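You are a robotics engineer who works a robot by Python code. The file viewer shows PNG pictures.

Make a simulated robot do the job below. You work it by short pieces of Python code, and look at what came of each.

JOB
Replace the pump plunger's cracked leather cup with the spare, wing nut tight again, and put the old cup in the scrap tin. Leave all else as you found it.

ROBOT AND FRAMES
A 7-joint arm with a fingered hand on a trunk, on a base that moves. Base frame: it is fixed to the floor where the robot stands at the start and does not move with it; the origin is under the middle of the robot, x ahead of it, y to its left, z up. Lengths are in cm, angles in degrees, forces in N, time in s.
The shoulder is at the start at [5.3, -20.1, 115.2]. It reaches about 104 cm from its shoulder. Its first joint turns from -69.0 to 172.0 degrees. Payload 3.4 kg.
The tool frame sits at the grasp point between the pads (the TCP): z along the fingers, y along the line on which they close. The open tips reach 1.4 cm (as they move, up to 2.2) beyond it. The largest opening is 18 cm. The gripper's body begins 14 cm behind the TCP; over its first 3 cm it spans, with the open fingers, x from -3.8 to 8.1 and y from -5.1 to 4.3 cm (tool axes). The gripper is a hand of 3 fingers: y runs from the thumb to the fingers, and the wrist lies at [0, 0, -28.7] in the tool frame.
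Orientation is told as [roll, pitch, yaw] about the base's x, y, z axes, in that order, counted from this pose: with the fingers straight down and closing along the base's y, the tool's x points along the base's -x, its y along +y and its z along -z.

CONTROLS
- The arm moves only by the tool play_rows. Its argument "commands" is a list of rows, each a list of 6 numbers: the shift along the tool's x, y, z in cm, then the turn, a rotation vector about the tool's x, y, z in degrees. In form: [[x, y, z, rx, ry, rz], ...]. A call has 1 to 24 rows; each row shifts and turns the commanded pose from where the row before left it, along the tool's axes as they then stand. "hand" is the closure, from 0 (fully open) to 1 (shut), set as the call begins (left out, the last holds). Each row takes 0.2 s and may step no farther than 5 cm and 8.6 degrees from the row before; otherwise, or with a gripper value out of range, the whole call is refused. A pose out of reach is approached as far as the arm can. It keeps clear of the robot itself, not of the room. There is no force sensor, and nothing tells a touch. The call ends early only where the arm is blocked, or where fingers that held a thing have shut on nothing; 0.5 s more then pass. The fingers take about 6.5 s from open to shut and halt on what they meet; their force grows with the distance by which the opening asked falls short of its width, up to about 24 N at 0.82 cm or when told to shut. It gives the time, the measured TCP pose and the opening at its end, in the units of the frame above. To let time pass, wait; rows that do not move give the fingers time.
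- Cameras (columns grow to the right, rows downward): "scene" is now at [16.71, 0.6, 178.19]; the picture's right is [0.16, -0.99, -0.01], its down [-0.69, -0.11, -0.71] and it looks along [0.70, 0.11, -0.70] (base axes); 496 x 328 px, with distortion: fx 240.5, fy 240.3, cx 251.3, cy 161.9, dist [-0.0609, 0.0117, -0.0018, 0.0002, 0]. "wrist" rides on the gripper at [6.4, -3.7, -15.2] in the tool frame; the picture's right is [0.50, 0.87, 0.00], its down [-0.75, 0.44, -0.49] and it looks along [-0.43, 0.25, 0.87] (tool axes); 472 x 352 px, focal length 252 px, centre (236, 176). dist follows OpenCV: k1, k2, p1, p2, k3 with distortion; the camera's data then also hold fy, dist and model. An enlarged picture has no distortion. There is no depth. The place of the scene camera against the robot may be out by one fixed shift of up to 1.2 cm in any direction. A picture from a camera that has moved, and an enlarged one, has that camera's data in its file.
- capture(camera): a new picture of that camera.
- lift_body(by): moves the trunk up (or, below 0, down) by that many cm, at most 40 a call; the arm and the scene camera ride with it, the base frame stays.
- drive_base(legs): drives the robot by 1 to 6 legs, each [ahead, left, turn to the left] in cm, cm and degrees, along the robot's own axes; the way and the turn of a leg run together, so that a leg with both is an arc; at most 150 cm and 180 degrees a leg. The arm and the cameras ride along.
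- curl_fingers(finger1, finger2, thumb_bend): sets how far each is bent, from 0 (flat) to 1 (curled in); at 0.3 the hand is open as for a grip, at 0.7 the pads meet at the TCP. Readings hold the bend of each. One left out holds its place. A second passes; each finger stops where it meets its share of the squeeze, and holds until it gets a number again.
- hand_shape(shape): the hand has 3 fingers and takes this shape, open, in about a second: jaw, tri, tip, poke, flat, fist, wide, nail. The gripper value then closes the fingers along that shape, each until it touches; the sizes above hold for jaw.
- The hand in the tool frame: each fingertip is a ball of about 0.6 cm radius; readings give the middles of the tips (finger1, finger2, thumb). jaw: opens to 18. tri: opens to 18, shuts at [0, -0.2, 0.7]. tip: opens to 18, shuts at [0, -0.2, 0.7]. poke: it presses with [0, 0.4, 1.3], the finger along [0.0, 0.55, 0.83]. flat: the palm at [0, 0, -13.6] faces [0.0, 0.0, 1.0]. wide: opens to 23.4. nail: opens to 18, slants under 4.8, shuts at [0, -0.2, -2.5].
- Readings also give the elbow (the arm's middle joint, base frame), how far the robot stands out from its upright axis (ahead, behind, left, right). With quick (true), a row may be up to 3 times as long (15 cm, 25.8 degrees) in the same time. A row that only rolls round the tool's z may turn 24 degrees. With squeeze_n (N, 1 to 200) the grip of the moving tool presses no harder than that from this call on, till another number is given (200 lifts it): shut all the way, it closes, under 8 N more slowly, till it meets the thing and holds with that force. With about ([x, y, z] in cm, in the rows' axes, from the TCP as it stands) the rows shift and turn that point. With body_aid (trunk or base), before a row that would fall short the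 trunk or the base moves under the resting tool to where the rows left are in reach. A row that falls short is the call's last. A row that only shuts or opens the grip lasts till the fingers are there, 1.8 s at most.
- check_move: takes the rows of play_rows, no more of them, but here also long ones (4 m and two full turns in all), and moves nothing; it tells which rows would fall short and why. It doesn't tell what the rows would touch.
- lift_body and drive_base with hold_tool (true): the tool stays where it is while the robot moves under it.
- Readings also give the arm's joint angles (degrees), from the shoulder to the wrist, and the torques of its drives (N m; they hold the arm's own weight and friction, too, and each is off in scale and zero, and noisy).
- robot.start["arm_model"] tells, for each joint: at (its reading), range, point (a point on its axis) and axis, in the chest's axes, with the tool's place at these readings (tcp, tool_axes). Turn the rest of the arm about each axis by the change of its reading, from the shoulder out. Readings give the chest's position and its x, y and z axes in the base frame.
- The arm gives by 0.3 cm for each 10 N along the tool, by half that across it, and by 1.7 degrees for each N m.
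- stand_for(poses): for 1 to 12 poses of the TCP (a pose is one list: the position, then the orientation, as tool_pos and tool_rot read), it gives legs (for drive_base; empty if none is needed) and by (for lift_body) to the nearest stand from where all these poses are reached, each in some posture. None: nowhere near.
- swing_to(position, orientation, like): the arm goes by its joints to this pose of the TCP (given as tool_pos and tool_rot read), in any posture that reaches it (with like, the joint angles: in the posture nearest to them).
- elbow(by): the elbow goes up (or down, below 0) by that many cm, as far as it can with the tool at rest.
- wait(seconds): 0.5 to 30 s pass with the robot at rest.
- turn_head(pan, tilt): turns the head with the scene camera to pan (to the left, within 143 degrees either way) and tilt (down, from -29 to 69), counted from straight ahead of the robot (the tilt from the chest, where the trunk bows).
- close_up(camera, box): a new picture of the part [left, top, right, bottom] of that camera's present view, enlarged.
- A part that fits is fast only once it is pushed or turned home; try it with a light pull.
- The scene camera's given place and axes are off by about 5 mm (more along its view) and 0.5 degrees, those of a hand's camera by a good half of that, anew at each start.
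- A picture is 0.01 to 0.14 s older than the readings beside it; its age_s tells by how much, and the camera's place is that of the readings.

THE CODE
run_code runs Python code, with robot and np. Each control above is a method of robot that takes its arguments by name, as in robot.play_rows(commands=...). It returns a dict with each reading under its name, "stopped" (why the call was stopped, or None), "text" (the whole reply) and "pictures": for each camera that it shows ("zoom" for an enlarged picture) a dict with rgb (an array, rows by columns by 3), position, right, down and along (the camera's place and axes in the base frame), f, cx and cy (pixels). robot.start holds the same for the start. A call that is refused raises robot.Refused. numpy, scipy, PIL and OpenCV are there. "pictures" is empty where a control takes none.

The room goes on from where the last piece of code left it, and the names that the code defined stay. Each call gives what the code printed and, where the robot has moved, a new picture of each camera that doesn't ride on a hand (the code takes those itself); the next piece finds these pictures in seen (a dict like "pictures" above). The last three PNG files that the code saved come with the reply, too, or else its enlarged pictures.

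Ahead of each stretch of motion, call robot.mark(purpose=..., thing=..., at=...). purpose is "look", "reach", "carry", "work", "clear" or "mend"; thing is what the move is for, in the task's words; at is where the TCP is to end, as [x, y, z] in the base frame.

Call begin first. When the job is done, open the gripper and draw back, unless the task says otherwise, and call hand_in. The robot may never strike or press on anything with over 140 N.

Request:
begin()

```text
The code runs in /workdir/runs/start0.
time_s: 0.0
tool_pos: [47.27, -22.7, 105.91]
tool_rot: [0.0, 0.0, 0.1]
opening: 18.01
shape: jaw
bend: [0.3, 0.3, 0.3]
fingertips: [[8.31, 4.87, 0.74], [-8.29, 4.78, 0.64], [0.02, -9.59, 0.7]]
joint angles: [103.3, 54.0, -68.5, 103.1, -79.4, 115.3, 142.1]
joint torques: [19.01, -1.82, 7.82, -1.82, 0.53, -0.1, 0.02]
elbow: [30.27, -49.69, 119.51]
trunk travel left (down, up): [-26.0, 28.2]
robot x, y, heading: [0.01, -0.32, -0.1]
stands out: [58.1, 25.5, 23.6, 58.2]
chest position: [3.75, -0.6, 115.35]
chest axes: [[0.9933, 0.0005, -0.1153], [0.0, 1.0, 0.0047], [0.1153, -0.0047, 0.9933]]
head pan, tilt: [8.9, 44.4]
at 0 s; pictures: scene
```

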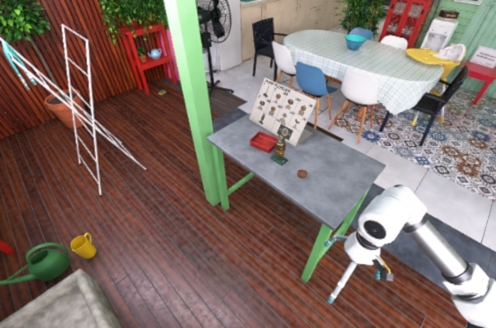

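```python
print(robot.start.keys())
print(robot.start['arm_model'])
from PIL import Image
r=robot.close_up(camera='scene', box=[235,70,335,190])
p=r['pictures']['zoom']; print({k:v for k,v in p.items() if k!='rgb'}, p['rgb'].shape)
r=robot.close_up(camera='scene', box=[245,125,315,185])
r=robot.close_up(camera='scene', box=[245,75,320,145])
```

```text
dict_keys(['stopped', 'text', 'time_s', 'tool_pos', 'tool_rot', 'opening', 'shape', 'bend', 'fingertips', 'joint angles', 'joint torques', 'elbow', 'trunk travel left (down, up)', 'robot x, y, heading', 'stands out', 'chest position', 'chest axes', 'head pan, tilt', 'pictures', 'arm_model'])
{'at': [103.25, 54.03, -68.48, 103.09, -79.43, 115.34, 142.13], 'range': [[-66.0, 170.0], [-23.0, 147.0], [-147.0, 147.0], [2.0, 144.0], [-164.0, 164.0], [-115.0, 115.0], [-172.0, 172.0]], 'point': [[1.6, -12.06, 0.09], [1.6, -19.55, 0.12], [8.19, -28.89, 1.74], [25.64, -48.92, 7.22], [33.59, -42.89, 13.54], [40.5, -21.49, 24.57], [41.15, -21.54, 19.11]], 'axis': [[-0.0005, -1.0, 0.0047], [0.2325, -0.0047, -0.9726], [0.5708, -0.809, 0.1404], [-0.5052, -0.2113, 0.8368], [0.5011, 0.7176, 0.4837], [-0.7834, 0.6137, -0.0988], [0.1179, -0.0093, -0.993]], 'slides': [False, False, False, False, False, False, False], 'tcp': [43.88, -21.76, -3.95], 'tool_axes': [[-0.993, -0.0002, -0.1179], [0.0009, 1.0, -0.0093], [0.1179, -0.0093, -0.993]]}
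{'position': array([ 16.71,   0.6 , 178.19]), 'right': array([ 0.1551, -0.9879, -0.0052]), 'down': array([-0.6934, -0.1051, -0.7128]), 'along': array([ 0.7036,  0.1142, -0.7013]), 'f': 641.2, 'cx': 156.6, 'cy': 248.4, 'age_s': 0.038} (324, 496, 3)
at 0 s; pictures: 002_zoom.png, 003_zoom.png, 004_zoom.png
```

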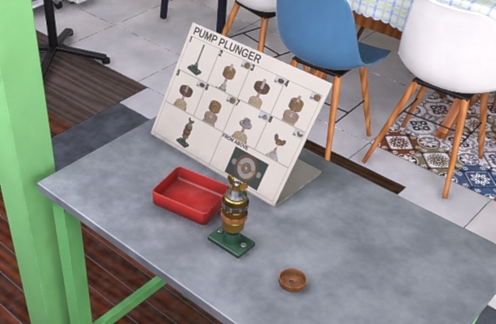

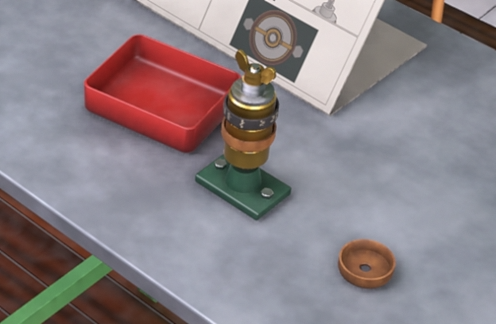

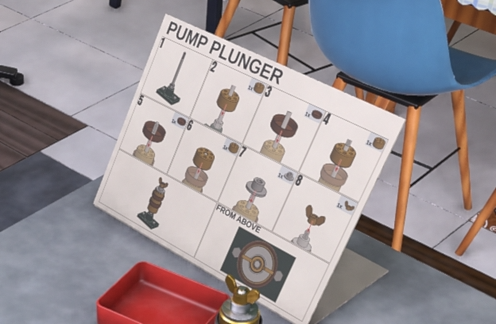

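```python
def zoom(cam, box, name, scale=2):
    r=robot.close_up(camera=cam, box=box)
    p=r['pictures']['zoom']
    im=Image.fromarray(p['rgb']); im=im.resize((im.width*scale, im.height*scale), Image.LANCZOS); im.save(name)
    return p
z1=zoom('scene',[255,78,315,118],'a.png')
z2=zoom('scene',[250,100,310,140],'b.png')
z3=zoom('scene',[257,133,305,165],'c.png')
for p in (z1,z2,z3): print({k:v for k,v in p.items() if k!='rgb'})
```

```text
{'position': array([ 16.71,   0.6 , 178.19]), 'right': array([ 0.1551, -0.9879, -0.0052]), 'down': array([-0.6934, -0.1051, -0.7128]), 'along': array([ 0.7036,  0.1142, -0.7013]), 'f': 1911.0, 'cx': -22.3, 'cy': 673.5, 'age_s': 0.038}
{'position': array([ 16.71,   0.6 , 178.19]), 'right': array([ 0.1551, -0.9879, -0.0052]), 'down': array([-0.6934, -0.1051, -0.7128]), 'along': array([ 0.7036,  0.1142, -0.7013]), 'f': 1928.0, 'cx': 16.4, 'cy': 499.6, 'age_s': 0.038}
{'position': array([ 16.71,   0.6 , 178.19]), 'right': array([ 0.1551, -0.9879, -0.0052]), 'down': array([-0.6934, -0.1051, -0.7128]), 'along': array([ 0.7036,  0.1142, -0.7013]), 'f': 2428.8, 'cx': -53.3, 'cy': 292.5, 'age_s': 0.038}
at 0 s; pictures: a.png, b.png, c.png
```

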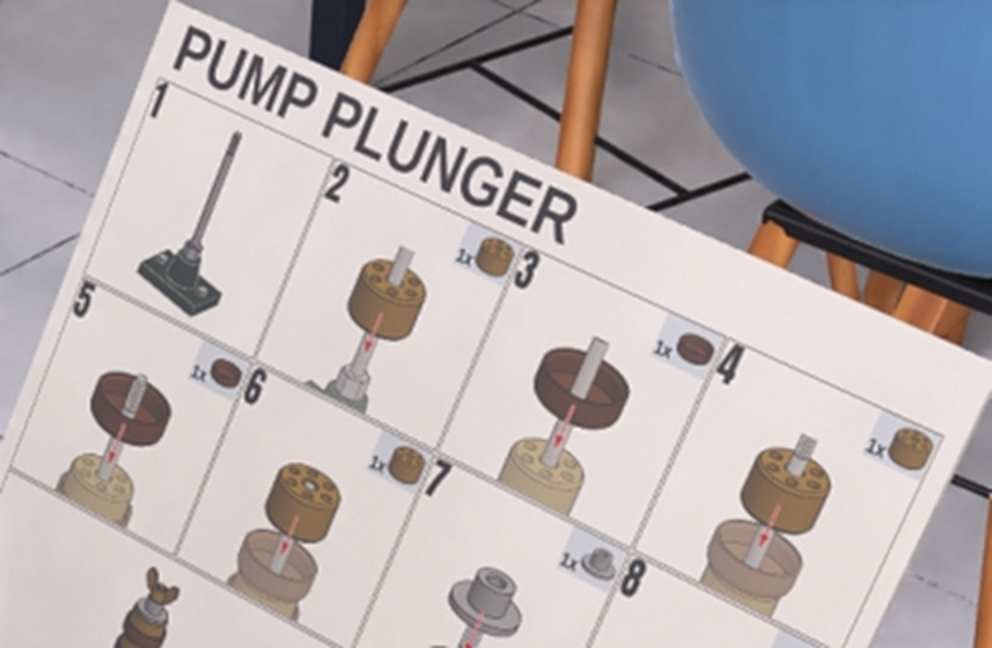

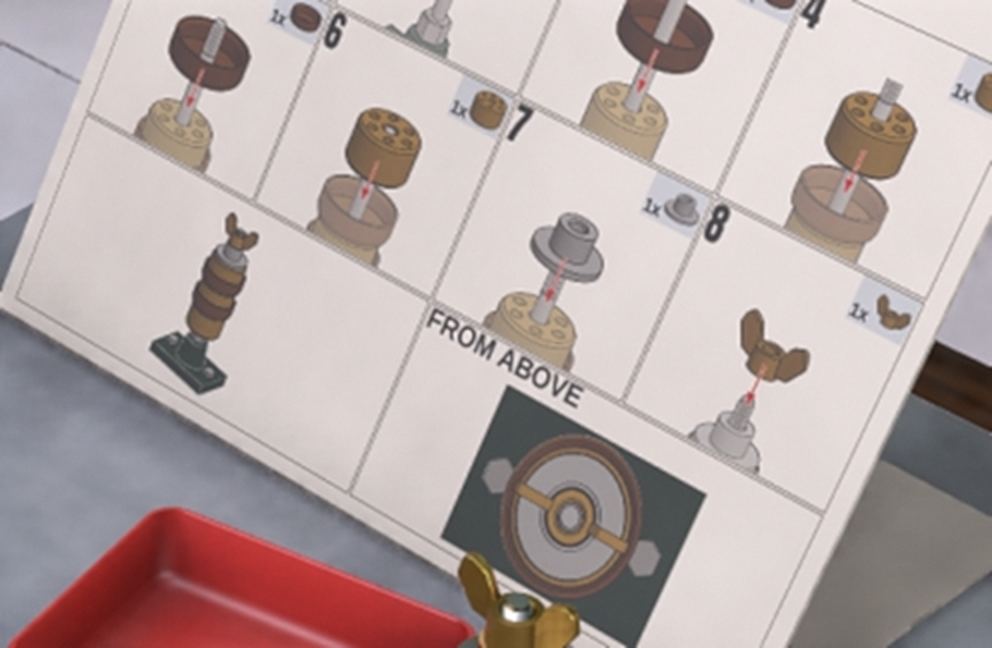

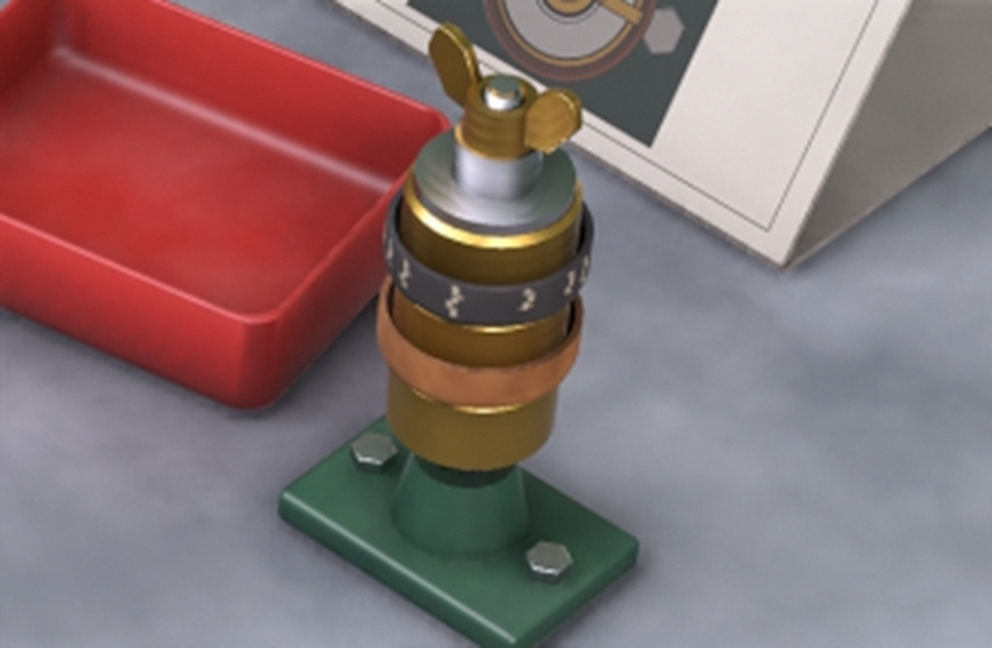

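```python
zt=zoom('scene',[195,90,405,300],'a.png')
print({k:v for k,v in zt.items() if k!='rgb'})
zs=zoom('scene',[280,158,324,188],'b.png')
print({k:v for k,v in zs.items() if k!='rgb'})
r=robot.capture(camera='wrist'); p=r['pictures']['wrist']; Image.fromarray(p['rgb']).resize((944,704)).save('c.png'); print({k:v for k,v in p.items() if k!='rgb'})
print({k:v for k,v in robot.start['pictures']['scene'].items() if k!='rgb'})
```

```text
{'position': array([ 16.71,   0.6 , 178.19]), 'right': array([ 0.1551, -0.9879, -0.0052]), 'down': array([-0.6934, -0.1051, -0.7128]), 'along': array([ 0.7036,  0.1142, -0.7013]), 'f': 356.8, 'cx': 171.6, 'cy': 109.3, 'age_s': 0.038}
{'position': array([ 16.71,   0.6 , 178.19]), 'right': array([ 0.1551, -0.9879, -0.0052]), 'down': array([-0.6934, -0.1051, -0.7128]), 'along': array([ 0.7036,  0.1142, -0.7013]), 'f': 2580.2, 'cx': -298.7, 'cy': 41.3, 'age_s': 0.038}
{'position': array([ 40.85, -26.46, 121.27]), 'right': array([-5.011e-01,  8.654e-01,  6.000e-04]), 'down': array([0.7538, 0.4361, 0.4915]), 'along': array([ 0.4252,  0.2467, -0.8709]), 'f': 252.2, 'cx': 236.0, 'cy': 176.0, 'age_s': 0.046}
{'position': array([ 16.71,   0.6 , 178.19]), 'right': array([ 0.1551, -0.9879, -0.0052]), 'down': array([-0.6934, -0.1051, -0.7128]), 'along': array([ 0.7036,  0.1142, -0.7013]), 'f': 240.5, 'cx': 251.3, 'cy': 161.9, 'fy': 240.3, 'dist': array([-0.0609,  0.0117, -0.0018,  0.0002,  0.    ]), 'model': 'radial', 'age_s': 0.038}
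at 0 s; pictures: a.png, b.png, c.png
```

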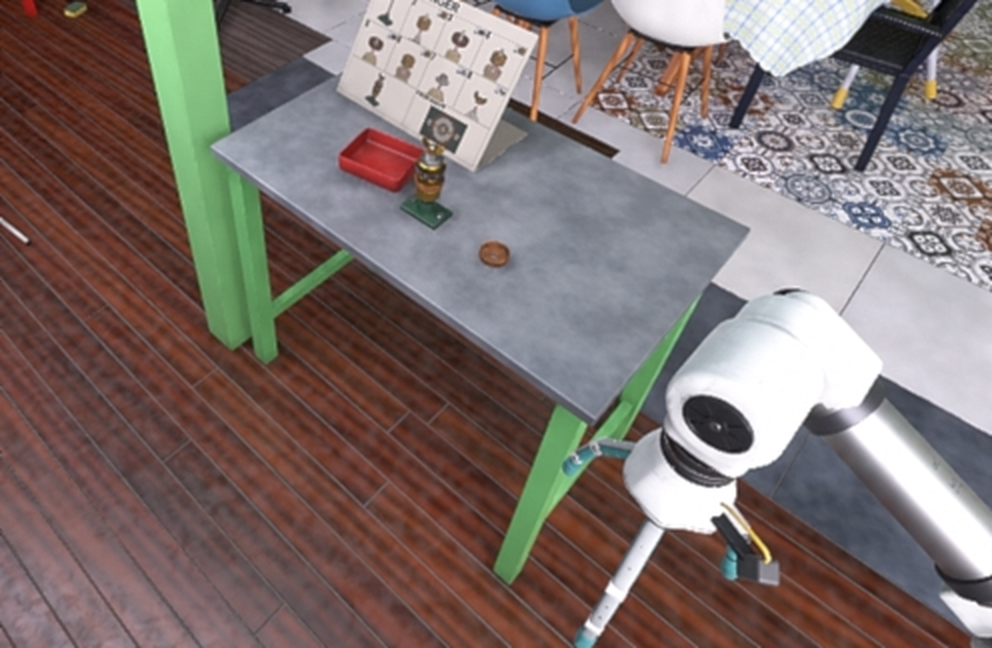

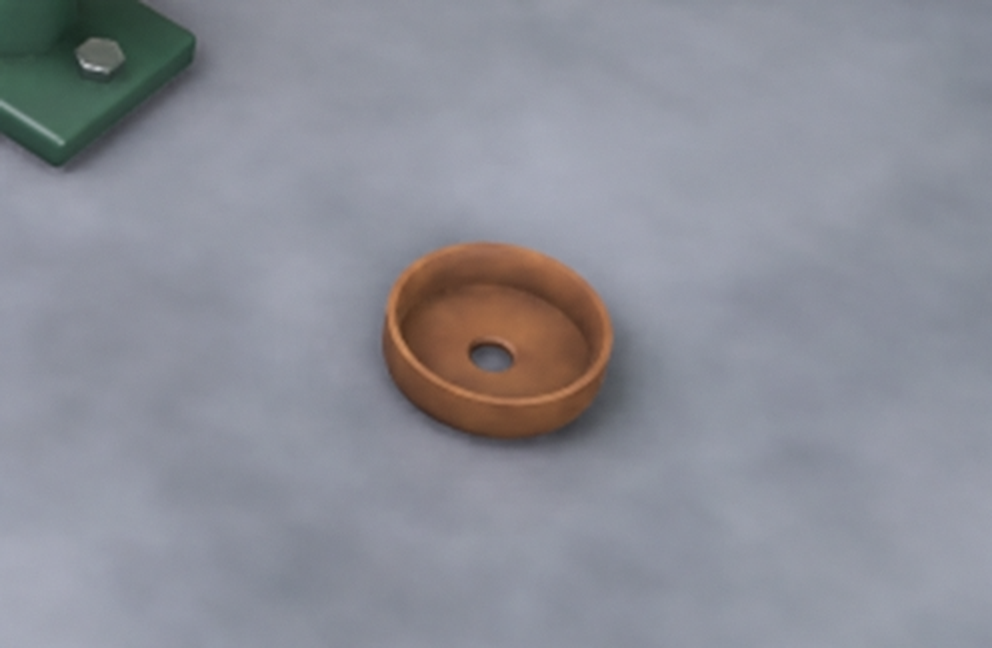

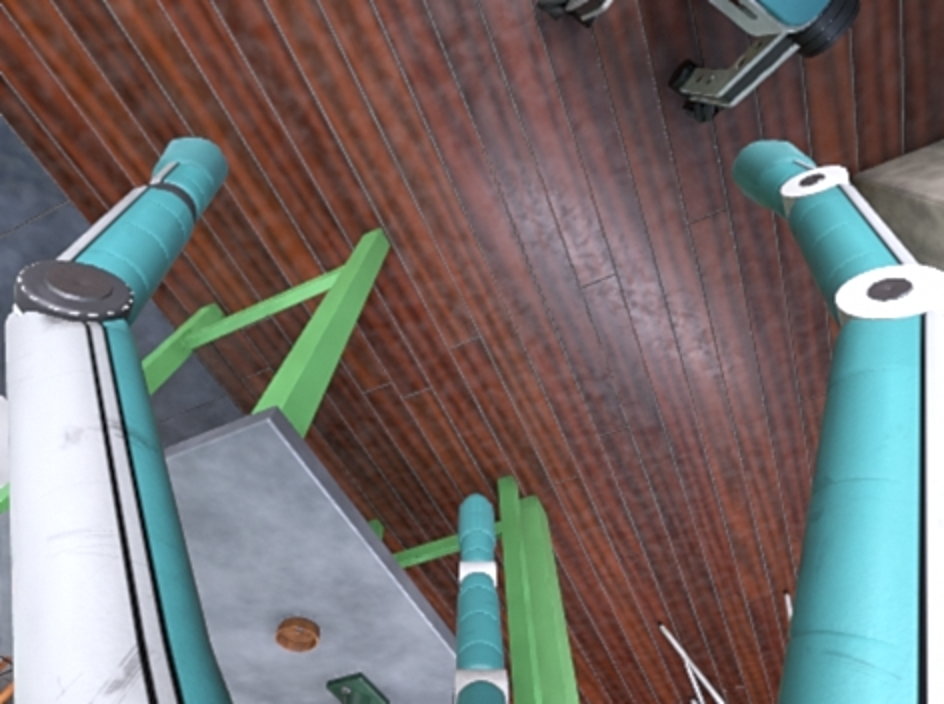

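```python
import cv2
from scipy.spatial.transform import Rotation as Rot
def ray(p,u,v,s=1):
    u=(u+0.5)/s-0.5 if s!=1 else u; v=(v+0.5)/s-0.5 if s!=1 else v
    if 'dist' in p:
        K=np.array([[p['f'],0,p['cx']],[0,p['fy'],p['cy']],[0,0,1]])
        x,y=cv2.undistortPoints(np.array([[[u,v]]],float),K,np.array(p['dist']))[0,0]
    else:
        x=(u-p['cx'])/p['f']; y=(v-p['cy'])/p['f']
    d=np.array(p['along'])+x*np.array(p['right'])+y*np.array(p['down'])
    return np.array(p['position'],float), d/np.linalg.norm(d)
def onz(p,u,v,z,s=1):
    o,d=ray(p,u,v,s); return o+d*(z-o[2])/d[2]
def tri(*rs):
    A=np.zeros((3,3));b=np.zeros(3)
    for o,d in rs:
        M=np.eye(3)-np.outer(d,d);A+=M;b+=M@o
    x=np.linalg.solve(A,b)
    return x,[round(float(np.linalg.norm((np.eye(3)-np.outer(d,d))@(x-o))),2) for o,d in rs]
def proj(p,X,s=1):
    X=np.atleast_2d(X)-np.array(p['position'])
    z=X@p['along']; u=X@p['right']/z*p['f']+p['cx']; v=X@p['down']/z*p['f']+p['cy']
    return (np.c_[u,v]+0.5)*s-0.5
np.set_printoptions(precision=2,suppress=True)
w0=p
print('corner',tri(ray(zt,594,418,2),ray(w0,268,417,2)))
print('cup',tri(ray(zs,491,355,2),ray(w0,297,632,2)))
print('leg',tri(ray(zt,510,583,2),ray(w0,380,230,2)), onz(zt,510,583,0,2), onz(zt,266,363,0,2))
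for z in (74,76,78,80):
    print(z,[onz(zt,*uv,z,2) for uv in [(594,418),(211,146),(749,229),(427,212),(494,256),(381,165),(474,170),(337,91)]])
```

```text
corner (array([ 80.28, -28.95,  77.01]), [0.24, 0.24])
cup (array([110.24, -13.15,  79.92]), [0.65, 0.65])
leg (array([ 83.84, -28.8 ,  -6.69]), [0.16, 0.16]) [ 81.26 -27.75   0.  ] [132.11  42.92   0.  ]
74 [array([ 81.96, -29.62,  74.  ]), array([140.58,  51.87,  74.  ]), array([130.81, -64.81,  74.  ]), array([125.97,   0.59,  74.  ]), array([115.43, -13.4 ,  74.  ]), array([139.68,  11.95,  74.  ]), array([141.07,  -8.8 ,  74.  ]), array([166.94,  26.47,  74.  ])]
76 [array([ 80.7 , -29.04,  76.  ]), array([138.2 ,  50.88,  76.  ]), array([128.62, -63.56,  76.  ]), array([123.87,   0.59,  76.  ]), array([113.53, -13.13,  76.  ]), array([137.32,  11.73,  76.  ]), array([138.68,  -8.62,  76.  ]), array([164.05,  25.97,  76.  ])]
78 [array([ 79.45, -28.46,  78.  ]), array([135.82,  49.9 ,  78.  ]), array([126.43, -62.3 ,  78.  ]), array([121.77,   0.59,  78.  ]), array([111.64, -12.86,  78.  ]), array([134.96,  11.51,  78.  ]), array([136.29,  -8.44,  78.  ]), array([161.17,  25.48,  78.  ])]
80 [array([ 78.2 , -27.88,  80.  ]), array([133.44,  48.92,  80.  ]), array([124.24, -61.05,  80.  ]), array([119.68,   0.59,  80.  ]), array([109.74, -12.59,  80.  ]), array([132.6,  11.3,  80. ]), array([133.9 ,  -8.26,  80.  ]), array([158.29,  24.98,  80.  ])]
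at 0 s; pictures: none, as the robot has not moved
```

```python
def atxy(p,u,v,xy,s=1):
    o,d=ray(p,u,v,s); t=(np.array(xy)-o[:2])@d[:2]/(d[:2]@d[:2]); return o+t*d
b=onz(z3,461,510,78.3,2); print('base',b)
for n,uv in dict(rodtop=(504,86),wing=(450,25),nutbot=(499,135),washer=(496,185)).items(): print(n,atxy(z3,*uv,b[:2],2))
print('plate',[onz(z3,*uv,78,2) for uv in [(278,494),(514,646),(640,541)]])
s0=robot.start['pictures']['scene']
for z in (0,40,60,80): print(z,'grey',onz(s0,80,270,z),onz(s0,98,282,z),onz(s0,120,326,z))
print('mug',onz(s0,88,255,0),'can',onz(s0,55,272,0),'post',onz(zt,232,350,0,2),onz(zt,208,328,0,2), 'rack',onz(s0,100,195,0),onz(s0,146,169,0))
print('caster',onz(w0,690,100,3,2),onz(w0,570,15,3,2))
zoom('scene',[310,215,410,310],'a.png')
zoom('wrist',[40,50,160,170],'b.png')
zoom('wrist',[190,235,290,335],'c.png');
```

```text
base [122.62   0.67  78.3 ]
rodtop [122.62   0.72  94.37]
wing [122.6    2.35  96.31]
nutbot [122.62   0.72  92.64]
washer [122.62   0.66  90.85]
plate [array([122.82,   6.14,  78.  ]), array([117.45,  -1.26,  78.  ]), array([122.4 ,  -4.67,  78.  ])]
0 grey [ 61.82 138.47   0.  ] [ 56.5  119.73  -0.  ] [34.02 89.61  0.  ]
40 grey [ 51.69 107.52  40.  ] [47.57 92.99 40.  ] [30.13 69.63 40.  ]
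60 grey [46.63 92.05 60.  ] [43.1  79.62 60.  ] [28.19 59.64 60.  ]
80 grey [41.57 76.57 80.  ] [38.63 66.25 80.  ] [26.25 49.65 80.  ]
mug [ 73.58 139.57   0.  ] can [ 56.81 156.65   0.  ] post [135.07  54.1    0.  ] [141.87  63.59   0.  ] rack [129.29 164.89   0.  ] [168.52 136.31   0.  ]
caster [23.03 16.07  3.  ] [ 23.49 -14.41   3.  ]
at 0 s; pictures: a.png, b.png, c.png
```

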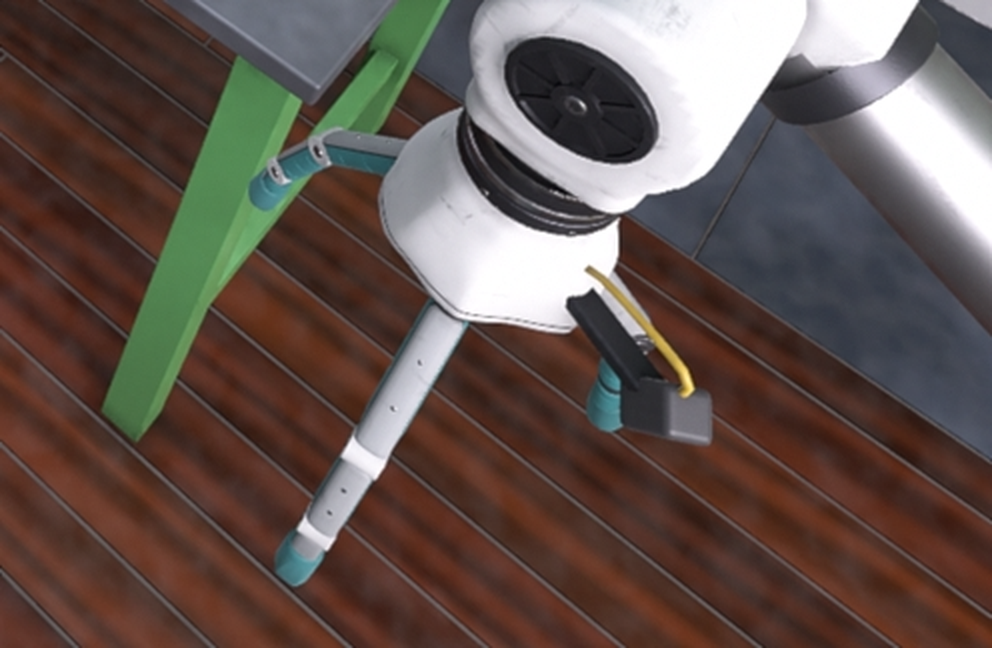

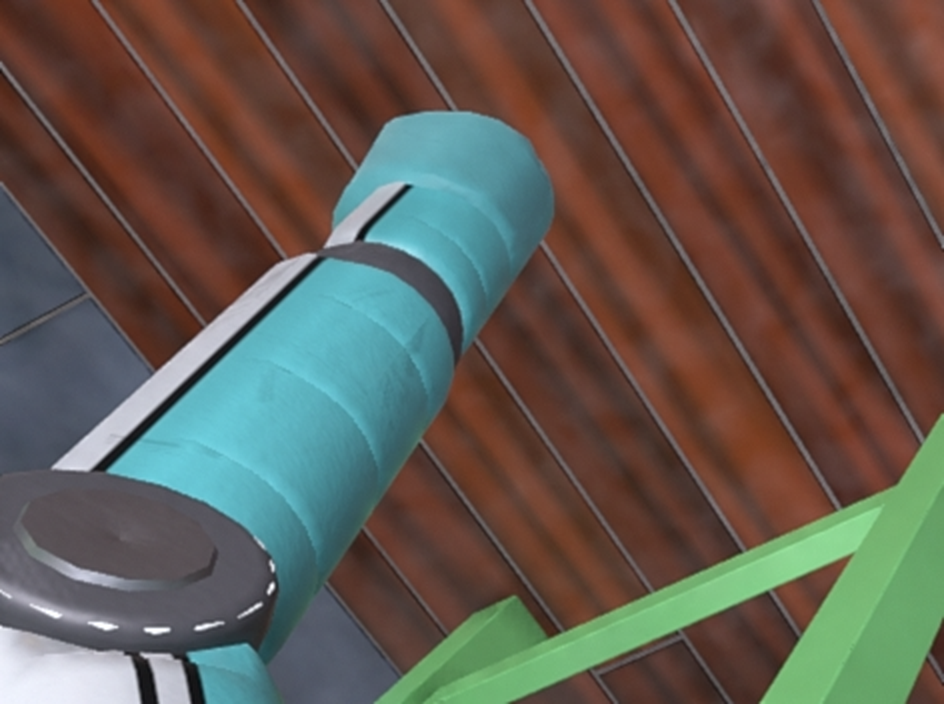

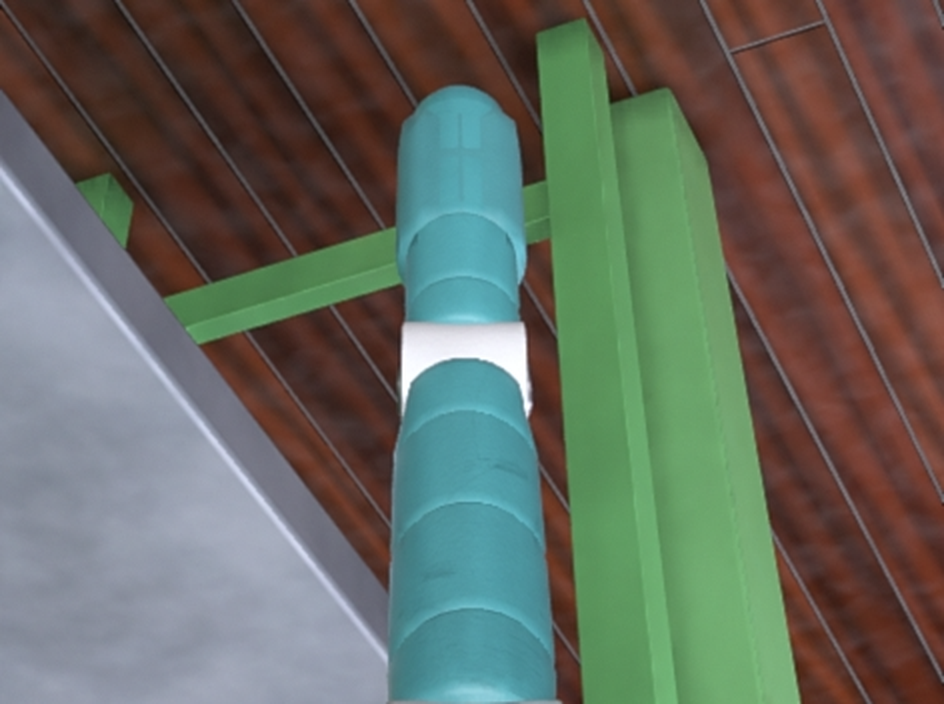

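```python
for z in (0,30,45,60,80): print(z,[onz(w0,*uv,z,2) for uv in [(855,175),(943,140),(900,255),(943,215)]])
zoom('wrist',[400,50,472,150],'a.png')
am=robot.start['arm_model']
def fk(q):
    R=np.eye(3);t=np.zeros(3);el=None
    for i in range(7):
        a=np.array(am['axis'][i]);pt=np.array(am['point'][i])
        if i==3: el=R@pt+t
        Ri=Rot.from_rotvec(a/np.linalg.norm(a)*np.radians(q[i]-am['at'][i])).as_matrix()
        t=t+R@(pt-Ri@pt);R=R@Ri
    return R@np.array(am['tcp'])+t,R@np.array(am['tool_axes']).T,el
R0=np.diag([-1.,1,-1])
def Rof(rpy): return Rot.from_euler('xyz',rpy,degrees=True).as_matrix()@R0
for tgt in ([52,-14,95],[52,-14,101],[52,-31,78],[56,3,82],[44,-24,78]):
    d=R0.T@(np.array(tgt)-np.array(robot.start['tool_pos']))
    print(tgt,robot.check_move(commands=[list(d)+[0,0,0]])['text'])
print(robot.check_move(commands=[[-5,8,10,0,0,0],[0,0,0,0,0,25],[0,0,0,0,0,25]])['text'])
print(robot.check_move(commands=[[-5,8,10,0,0,0]]+[[0,0,0,0,0,-30]]*12)['text'])
```

```text
0 [array([15.27, 60.65,  0.  ]), array([ 0.35, 71.49,  0.  ]), array([22.61, 86.08,  0.  ]), array([10.94, 86.45,  0.  ])]
30 [array([21.6, 39.1, 30. ]), array([10.37, 47.26, 30.  ]), array([27.12, 58.24, 30.  ]), array([18.34, 58.52, 30.  ])]
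45 [array([24.76, 28.33, 45.  ]), array([15.38, 35.14, 45.  ]), array([29.38, 44.32, 45.  ]), array([22.04, 44.55, 45.  ])]
60 [array([27.93, 17.55, 60.  ]), array([20.39, 23.03, 60.  ]), array([31.63, 30.4 , 60.  ]), array([25.74, 30.58, 60.  ])]
80 [array([32.15,  3.18, 80.  ]), array([27.07,  6.87, 80.  ]), array([34.64, 11.84, 80.  ]), array([30.67, 11.96, 80.  ])]
[52, -14, 95] every row is in reach
fingertips at the last pose, as now bent (base frame): [[43.6, -9.2, 94.5], [60.2, -9.2, 94.5], [51.9, -23.6, 94.5]]
[52, -14, 101] every row is in reach
fingertips at the last pose, as now bent (base frame): [[43.6, -9.2, 100.5], [60.2, -9.2, 100.5], [51.9, -23.6, 100.5]]
[52, -31, 78] every row is in reach
fingertips at the last pose, as now bent (base frame): [[43.6, -26.2, 77.5], [60.2, -26.2, 77.5], [51.9, -40.6, 77.5]]
[56, 3, 82] every row is in reach
fingertips at the last pose, as now bent (base frame): [[47.6, 7.8, 81.4], [64.2, 7.8, 81.4], [55.9, -6.6, 81.5]]
[44, -24, 78] every row is in reach
fingertips at the last pose, as now bent (base frame): [[35.6, -19.2, 77.5], [52.2, -19.2, 77.5], [43.9, -33.6, 77.5]]
would fall short: row 3 (row 3: joint 3, 7 at its end (1 is at the shoulder); short by 0.2 cm and 6.0 degrees; another posture of the arm reaches the last pose; with body_aid the robot looks for a place from which the rows are in reach)
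fingertips at the last pose, as now bent (base frame): [[50.5, -5.2, 95.4], [61.1, -17.9, 95.4], [44.8, -20.8, 95.4]]
would fall short: row 12, 13 (row 12: joint 7 at its end (1 is at the shoulder); short by 0.0 cm and 13.0 degrees; another posture of the arm reaches the last pose; with body_aid the robot looks for a place from which the rows are in reach)
fingertips at the last pose, as now bent (base frame): [[43.8, -9.9, 95.4], [60.4, -9.9, 95.4], [52.1, -24.3, 95.4]]
at 0 s; pictures: scene, a.png
```

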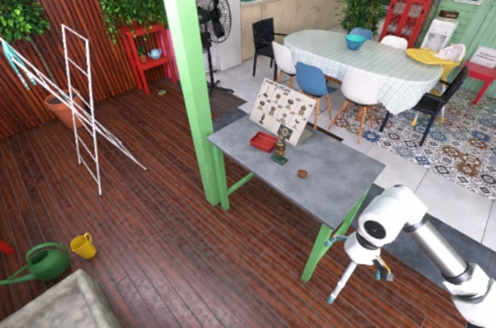

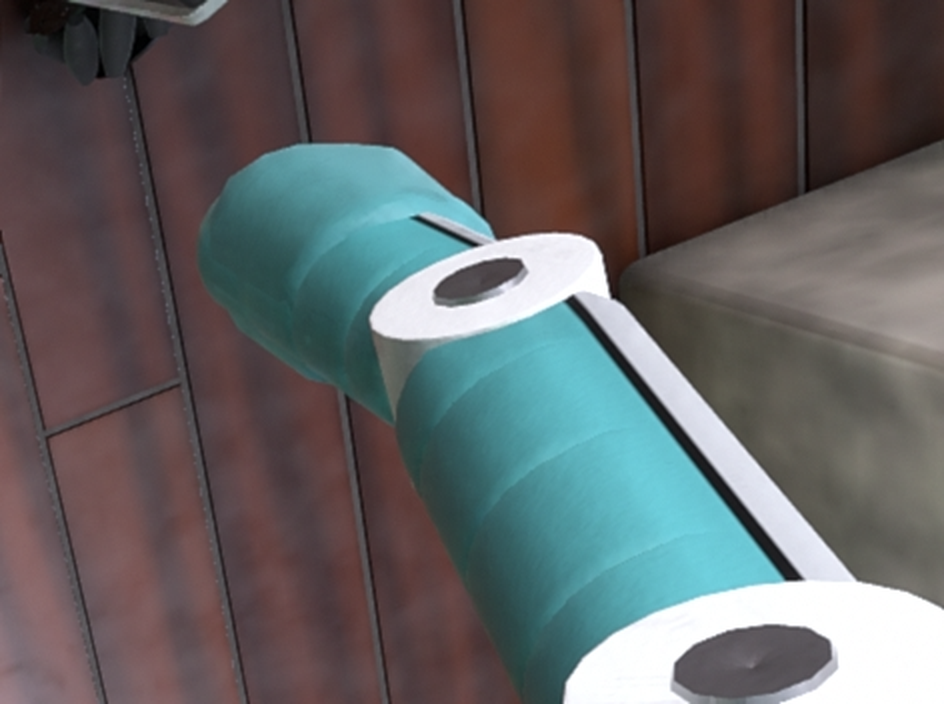

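```python
robot.mark(purpose='reach',thing='pump plunger',at=[113.6,-3.5,105.9])
r=robot.drive_base(legs=[[50,14,0],[28.3,40,-36]])
print(r['text'])
r=robot.turn_head(pan=-18,tilt=60)
print(r['text'])
```

```text
time_s: 5.4
tool_pos: [113.59, -3.72, 105.92]
tool_rot: [0.1, 0.1, -36.4]
opening: 18.01
shape: jaw
bend: [0.3, 0.3, 0.3]
fingertips: [[8.31, 4.87, 0.74], [-8.29, 4.78, 0.64], [0.02, -9.59, 0.7]]
joint angles: [103.1, 54.7, -68.4, 103.1, -79.4, 115.2, 141.5]
joint torques: [17.86, -0.23, 7.94, -2.4, 0.52, 0.01, -0.07]
elbow: [83.1, -14.87, 119.36]
trunk travel left (down, up): [-26.0, 28.2]
robot x, y, heading: [89.0, 42.22, -36.2]
stands out: [58.2, 28.9, 26.0, 57.9]
chest position: [92.13, 40.31, 115.34]
chest axes: [[0.7994, -0.5895, -0.1159], [0.5935, 0.8048, 0.0002], [0.0932, -0.069, 0.9933]]
head pan, tilt: [8.9, 44.4]
time_s: 6.7
tool_pos: [113.51, -3.76, 106.01]
tool_rot: [0.1, 0.2, -36.4]
opening: 18.01
shape: jaw
bend: [0.3, 0.3, 0.3]
fingertips: [[8.31, 4.87, 0.74], [-8.29, 4.78, 0.64], [0.02, -9.59, 0.7]]
joint angles: [103.2, 54.0, -68.5, 103.0, -79.4, 115.3, 142.1]
joint torques: [17.86, -0.73, 7.2, -1.94, 0.52, -0.08, -0.02]
elbow: [84.25, -15.12, 119.16]
trunk travel left (down, up): [-26.0, 28.2]
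robot x, y, heading: [88.91, 42.52, -36.3]
stands out: [58.2, 29.1, 26.0, 58.2]
chest position: [91.72, 39.92, 115.44]
chest axes: [[0.8003, -0.5884, -0.1154], [0.5928, 0.8053, 0.0047], [0.0901, -0.0721, 0.9933]]
head pan, tilt: [-18.1, 60.0]
at 7 s; pictures: scene
```

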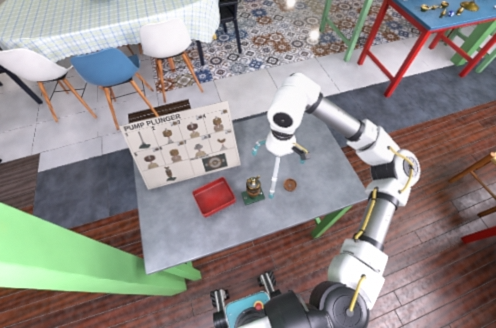

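```python
def cap(cam,name,scale=2):
    p=robot.capture(camera=cam)['pictures'][cam]
    im=Image.fromarray(p['rgb']); im.resize((im.width*scale, im.height*scale), Image.LANCZOS).save(name); return p
def info(p): print({k:v for k,v in p.items() if k!='rgb'})
s1=zoom('scene',[228,172,282,208],'a.png'); info(s1)
w1=cap('wrist','b.png'); info(w1)
sc=zoom('scene',[118,98,248,192],'c.png')
```

```text
{'position': array([ 98.89,  31.39, 175.89]), 'right': array([-0.81, -0.58, -0.  ]), 'down': array([-0.5 ,  0.71, -0.5 ]), 'along': array([ 0.29, -0.4 , -0.87]), 'f': 2152.3, 'cx': 214.6, 'cy': -90.8, 'age_s': 0.027}
{'position': array([106.24,  -2.98, 121.3 ]), 'right': array([0.11, 0.99, 0.  ]), 'down': array([ 0.87, -0.1 ,  0.49]), 'along': array([ 0.49, -0.05, -0.87]), 'f': 252.2, 'cx': 236.0, 'cy': 176.0, 'age_s': 0.034}
at 7 s; pictures: a.png, b.png, c.png
```

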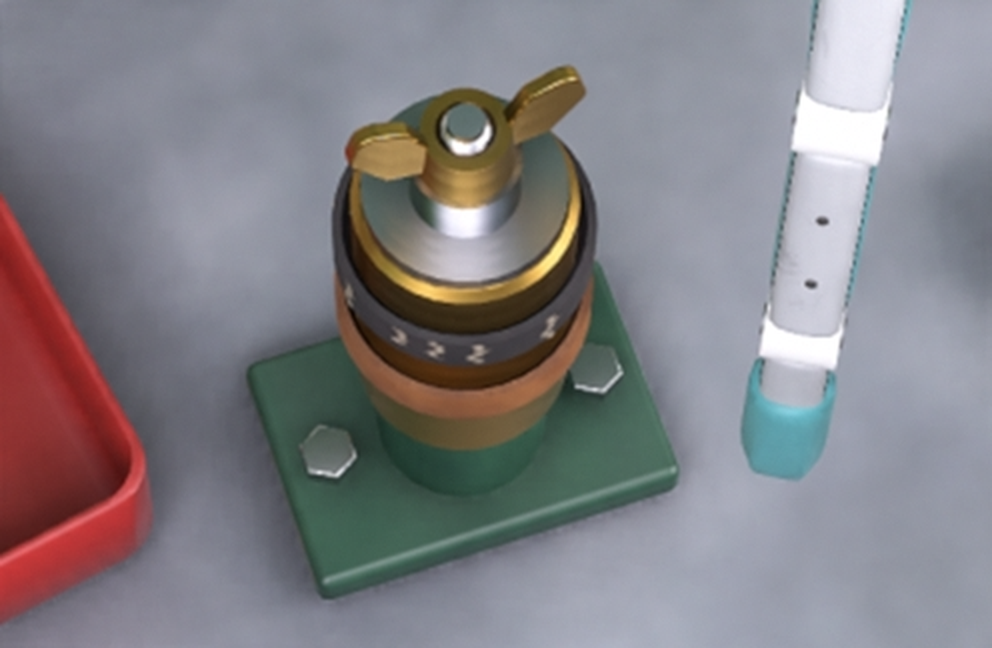

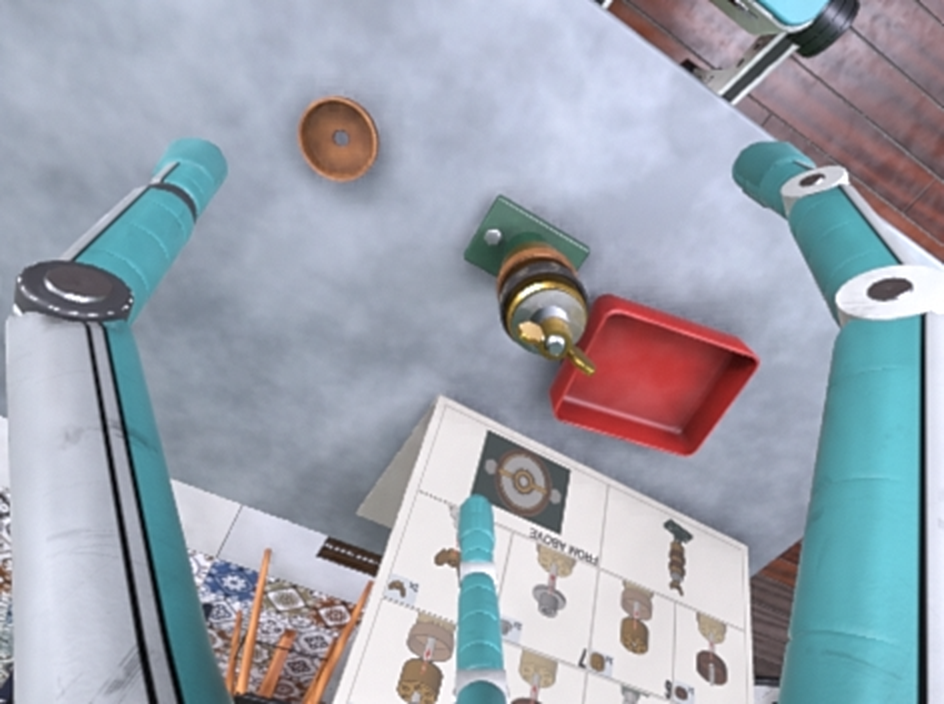

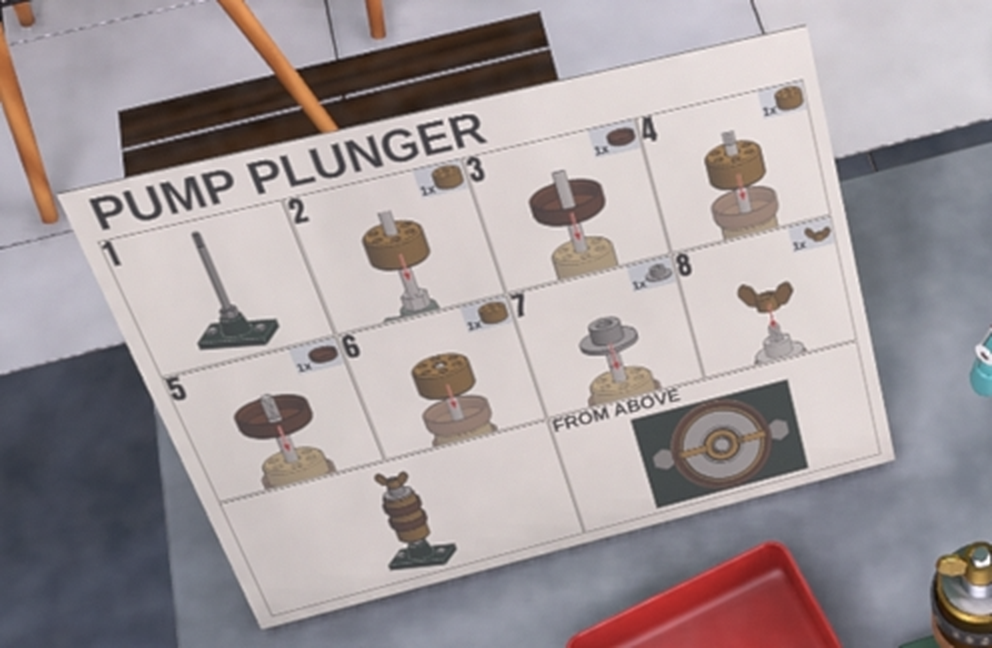

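```python
np.set_printoptions(precision=3,suppress=True)
w1z=zoom('wrist',[210,92,340,192],'a.png'); info(w1z)
w1c=zoom('wrist',[130,40,210,100],'b.png'); info(w1c)
s1c=zoom('scene',[262,166,316,202],'c.png'); info(s1c)
```

```text
{'position': array([106.24,  -2.98, 121.3 ]), 'right': array([0.111, 0.994, 0.001]), 'down': array([ 0.866, -0.097,  0.491]), 'along': array([ 0.488, -0.054, -0.871]), 'f': 887.6, 'cx': 98.7, 'cy': 295.7, 'age_s': 0.034}
{'position': array([106.24,  -2.98, 121.3 ]), 'right': array([0.111, 0.994, 0.001]), 'down': array([ 0.866, -0.097,  0.491]), 'along': array([ 0.488, -0.054, -0.871]), 'f': 1479.3, 'cx': 623.2, 'cy': 797.9, 'age_s': 0.034}
{'position': array([ 98.89,  31.39, 175.89]), 'right': array([-0.813, -0.582, -0.003]), 'down': array([-0.504,  0.707, -0.496]), 'along': array([ 0.291, -0.402, -0.868]), 'f': 2146.9, 'cx': -90.4, 'cy': -36.9, 'age_s': 0.027}
at 7 s; pictures: a.png, b.png, c.png
```

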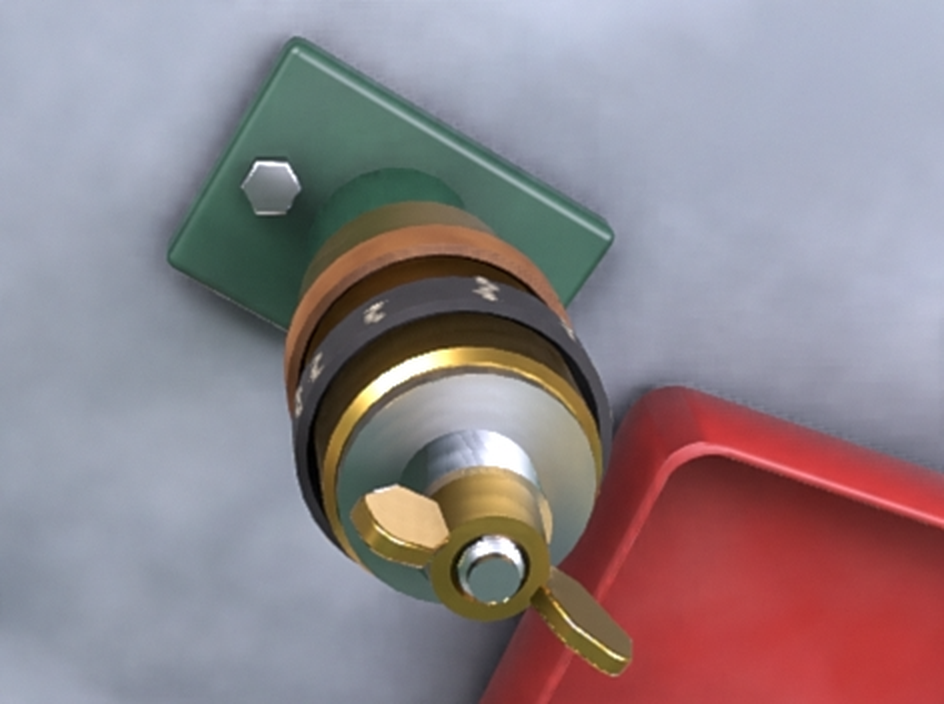

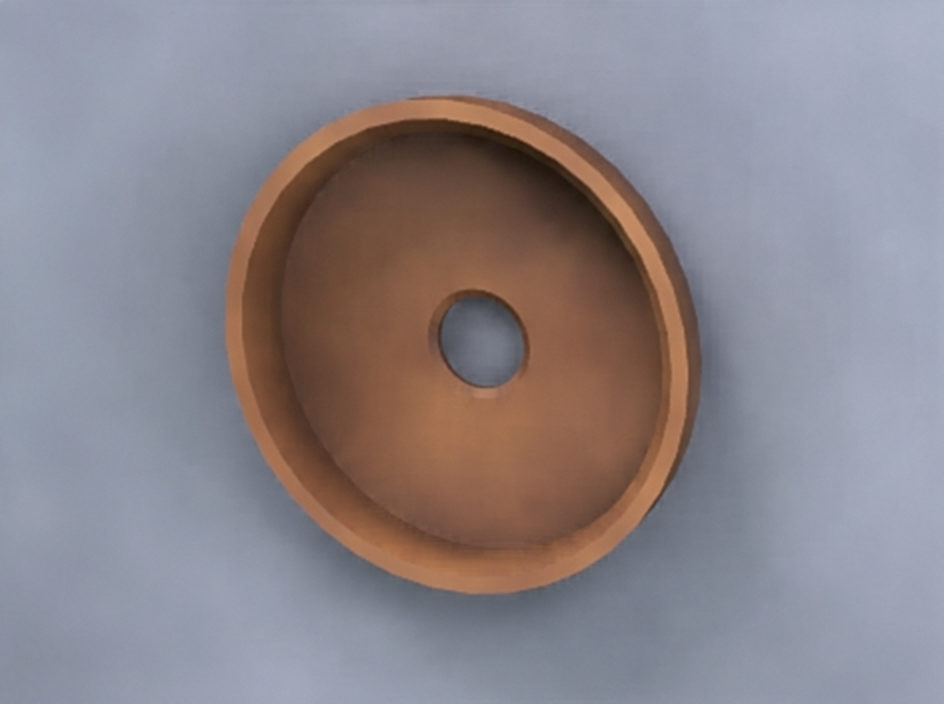

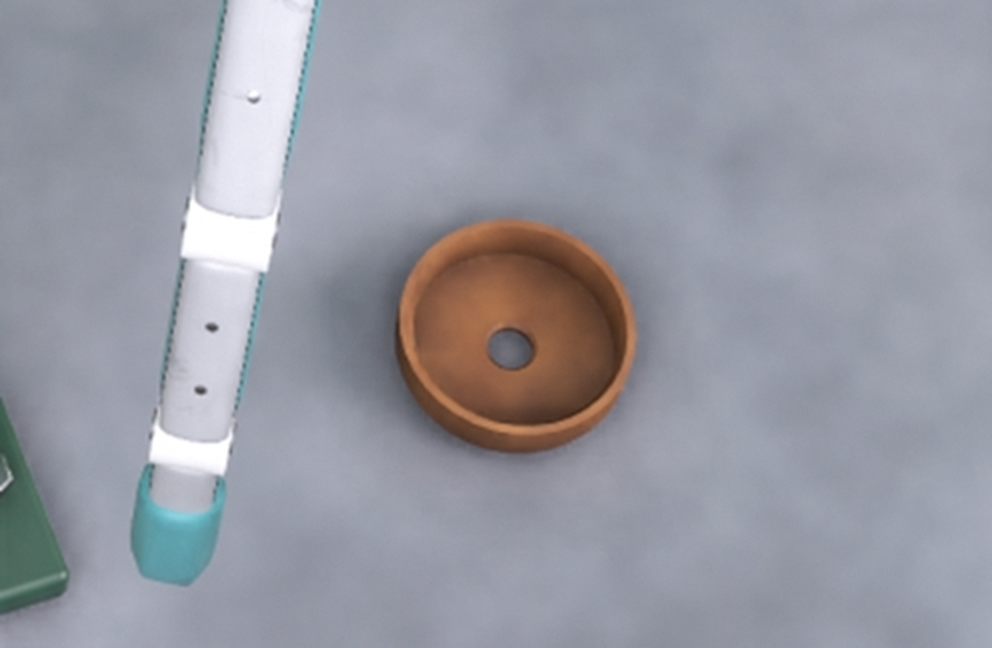

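```python
print('rod',tri(ray(s1,465,121,2),ray(w1z,494,578,2)), tri(ray(z3,504,86,2),ray(w1z,494,578,2)),tri(ray(z3,504,86,2),ray(s1,465,121,2)))
print('bolt',tri(ray(s1,596,367,2),ray(w1z,271,187,2)),tri(ray(s1,596,367,2),ray(z3,549,557,2)))
print('spare',tri(ray(s1c,511,349,2),ray(w1c,483,340,2)),tri(ray(s1c,511,349,2),ray(zs,491,358,2)))
print('wingR',tri(ray(s1,569,69,2),ray(w1z,358,518,2)))
print('wingL',tri(ray(s1,356,134,2),ray(w1z,618,668,2)))
def circ(p,pts,z,s=2):
    P=np.array([onz(p,u,v,z,s)[:2] for u,v in pts])
    A=np.c_[2*P,np.ones(len(P))];x=np.linalg.lstsq(A,(P**2).sum(1),rcond=None)[0]
    r=np.sqrt(x[2]+x[0]**2+x[1]**2); return x[:2],round(2*r,3),round(float(np.std(np.linalg.norm(P-x[:2],axis=1))),3)
print('spare rim',circ(w1c,[(226,320),(430,98),(688,380),(495,594),(300,498),(600,180),(280,165)],79))
print('spare hole',circ(w1c,[(440,335),(526,345),(476,293),(487,387)],77.3))
for z in (93,94,95): print(z,'hub',circ(w1z,[(430,570),(550,565),(490,516),(488,620)],z), onz(w1z,494,578,z,2))
```

```text
rod (array([120.596,   0.128,  96.542]), [0.2, 0.2]) (array([120.998,   0.529,  95.586]), [0.2, 0.2]) (array([120.655,   0.342,  96.243]), [0.45, 0.45])
bolt (array([118.62 ,  -2.659,  80.858]), [0.22, 0.22]) (array([118.672,  -2.33 ,  80.828]), [0.42, 0.42])
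spare (array([110.128, -13.288,  79.8  ]), [0.35, 0.35]) (array([110.381, -13.055,  79.331]), [0.39, 0.39])
wingR (array([119.431,  -2.014,  96.506]), [0.33, 0.33])
wingL (array([122.013,   1.946,  97.312]), [0.19, 0.19])
spare rim (array([110.001, -13.913]), np.float64(6.051), 0.029)
spare hole (array([110.   , -13.965]), np.float64(1.188), 0.006)
93 hub (array([122.214,   0.596]), np.float64(2.166), 0.004) [122.414   0.664  93.   ]
94 hub (array([121.65 ,   0.469]), np.float64(2.09), 0.004) [121.843   0.535  94.   ]
95 hub (array([121.085,   0.343]), np.float64(2.013), 0.004) [121.271   0.406  95.   ]
at 7 s; pictures: none, as the robot has not moved
```

```python
last=r
LOG=[]
def show(r):
    print('t',r['time_s'],'pos',r['tool_pos'],'rot',r['tool_rot'],'open',r['opening'],'stop',r['stopped'])
    print('  tips',r['fingertips'],'q',r['joint angles'],'tq',r['joint torques'])
cmd=dict(p=np.array(last['tool_pos'],float),R=Rof(last['tool_rot']),yaw=last['tool_rot'][2])
def rows_for(path):
    p=cmd['p'].copy();R=cmd['R'].copy();rows=[]
    for pt,yaw in path:
        Rn=Rof([0,0,yaw])
        rows.append([float(v) for v in np.r_[R.T@(np.array(pt)-p),Rot.from_matrix(R.T@Rn).as_rotvec(degrees=True)].round(4)])
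        p=np.array(pt,float);R=Rn
    return rows
def play(path,opening=None,**kw):
    global last
    if opening is not None: kw['hand']=float(np.clip(1-opening/18,0,1))
    for i in range(0,len(path),24):
        seg=path[i:i+24]
        last=robot.play_rows(commands=rows_for(seg),**kw); LOG.append({k:v for k,v in last.items() if k!='pictures'})
        cmd.update(p=np.array(seg[-1][0],float),R=Rof([0,0,seg[-1][1]]),yaw=seg[-1][1])
        if last['stopped']: print(last['text']); break
    show(last); return last
def line(p1,yaw1=None,n=None,step=2.0,p0=None,yaw0=None,ease=True,dyaw=5.4):
    p0=cmd['p'] if p0 is None else np.array(p0,float); yaw0=cmd['yaw'] if yaw0 is None else yaw0
    yaw1=yaw0 if yaw1 is None else yaw1; p1=np.array(p1,float)
    if n is None: n=int(max(1,np.ceil(np.linalg.norm(p1-p0)/step),np.ceil(abs(yaw1-yaw0)/dyaw)))
    out=[]
    for i in range(1,n+1):
        s=i/n; s=s*s*(3-2*s) if ease else s
        out.append((p0+(p1-p0)*s,yaw0+(yaw1-yaw0)*s))
    return out
a=onz(w1z,358,518,96.5,2);b=onz(w1z,618,668,96.5,2);print(a,b,np.degrees(np.arctan2(*(b-a)[1::-1])))
path=line([121,0.3,101],-62,n=14)
print(robot.check_move(commands=rows_for(path+[([121,0.3,95],-62)]))['text'])
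```

```text
[119.1    -1.874  96.5  ] [122.336   2.19   96.5  ] 51.47131456606344
every row is in reach
fingertips at the last pose, as now bent (base frame): [[121.4, 10.0, 94.4], [129.2, -4.7, 94.4], [112.6, -4.1, 94.4]]
at 7 s; pictures: scene
```

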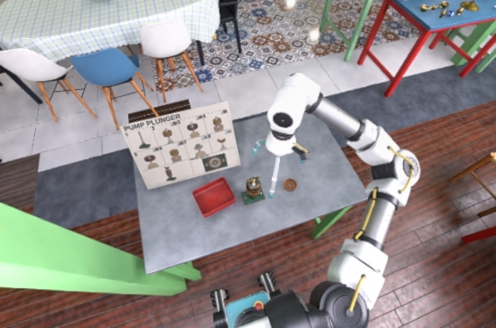

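```python
path=line([121,0.3,101],-68,n=18)
c=robot.check_move(commands=rows_for(path+[([121,0.3,95],-68),([121,0.3,95],-70)]))['text'];print(c)
if c.startswith('every'):
    robot.mark(purpose='reach',thing='wing nut',at=[121,0.3,95.3])
    play(path,opening=7)
    w2=cap('wrist','a.png'); w2z=zoom('wrist',[166,60,306,165],'b.png'); s2=zoom('scene',[218,155,293,205],'c.png')
```

```text
every row is in reach
fingertips at the last pose, as now bent (base frame): [[122.7, 9.9, 94.3], [128.4, -5.7, 94.4], [112.0, -2.9, 94.4]]
t 11.5 pos [121.03, 0.44, 101.18] rot [-0.1, -0.3, -68.0] open 7.03 stop None
  tips [[3.54, 1.97, 0.79], [-3.63, 1.99, 0.76], [0.0, -4.19, 0.66]] q [129.4, 43.5, -112.3, 100.5, -67.4, 87.6, 173.4] tq [20.05, -3.52, 7.83, -4.19, 0.6, -0.08, -0.01]
at 12 s; pictures: scene, a.png, b.png, c.png
```

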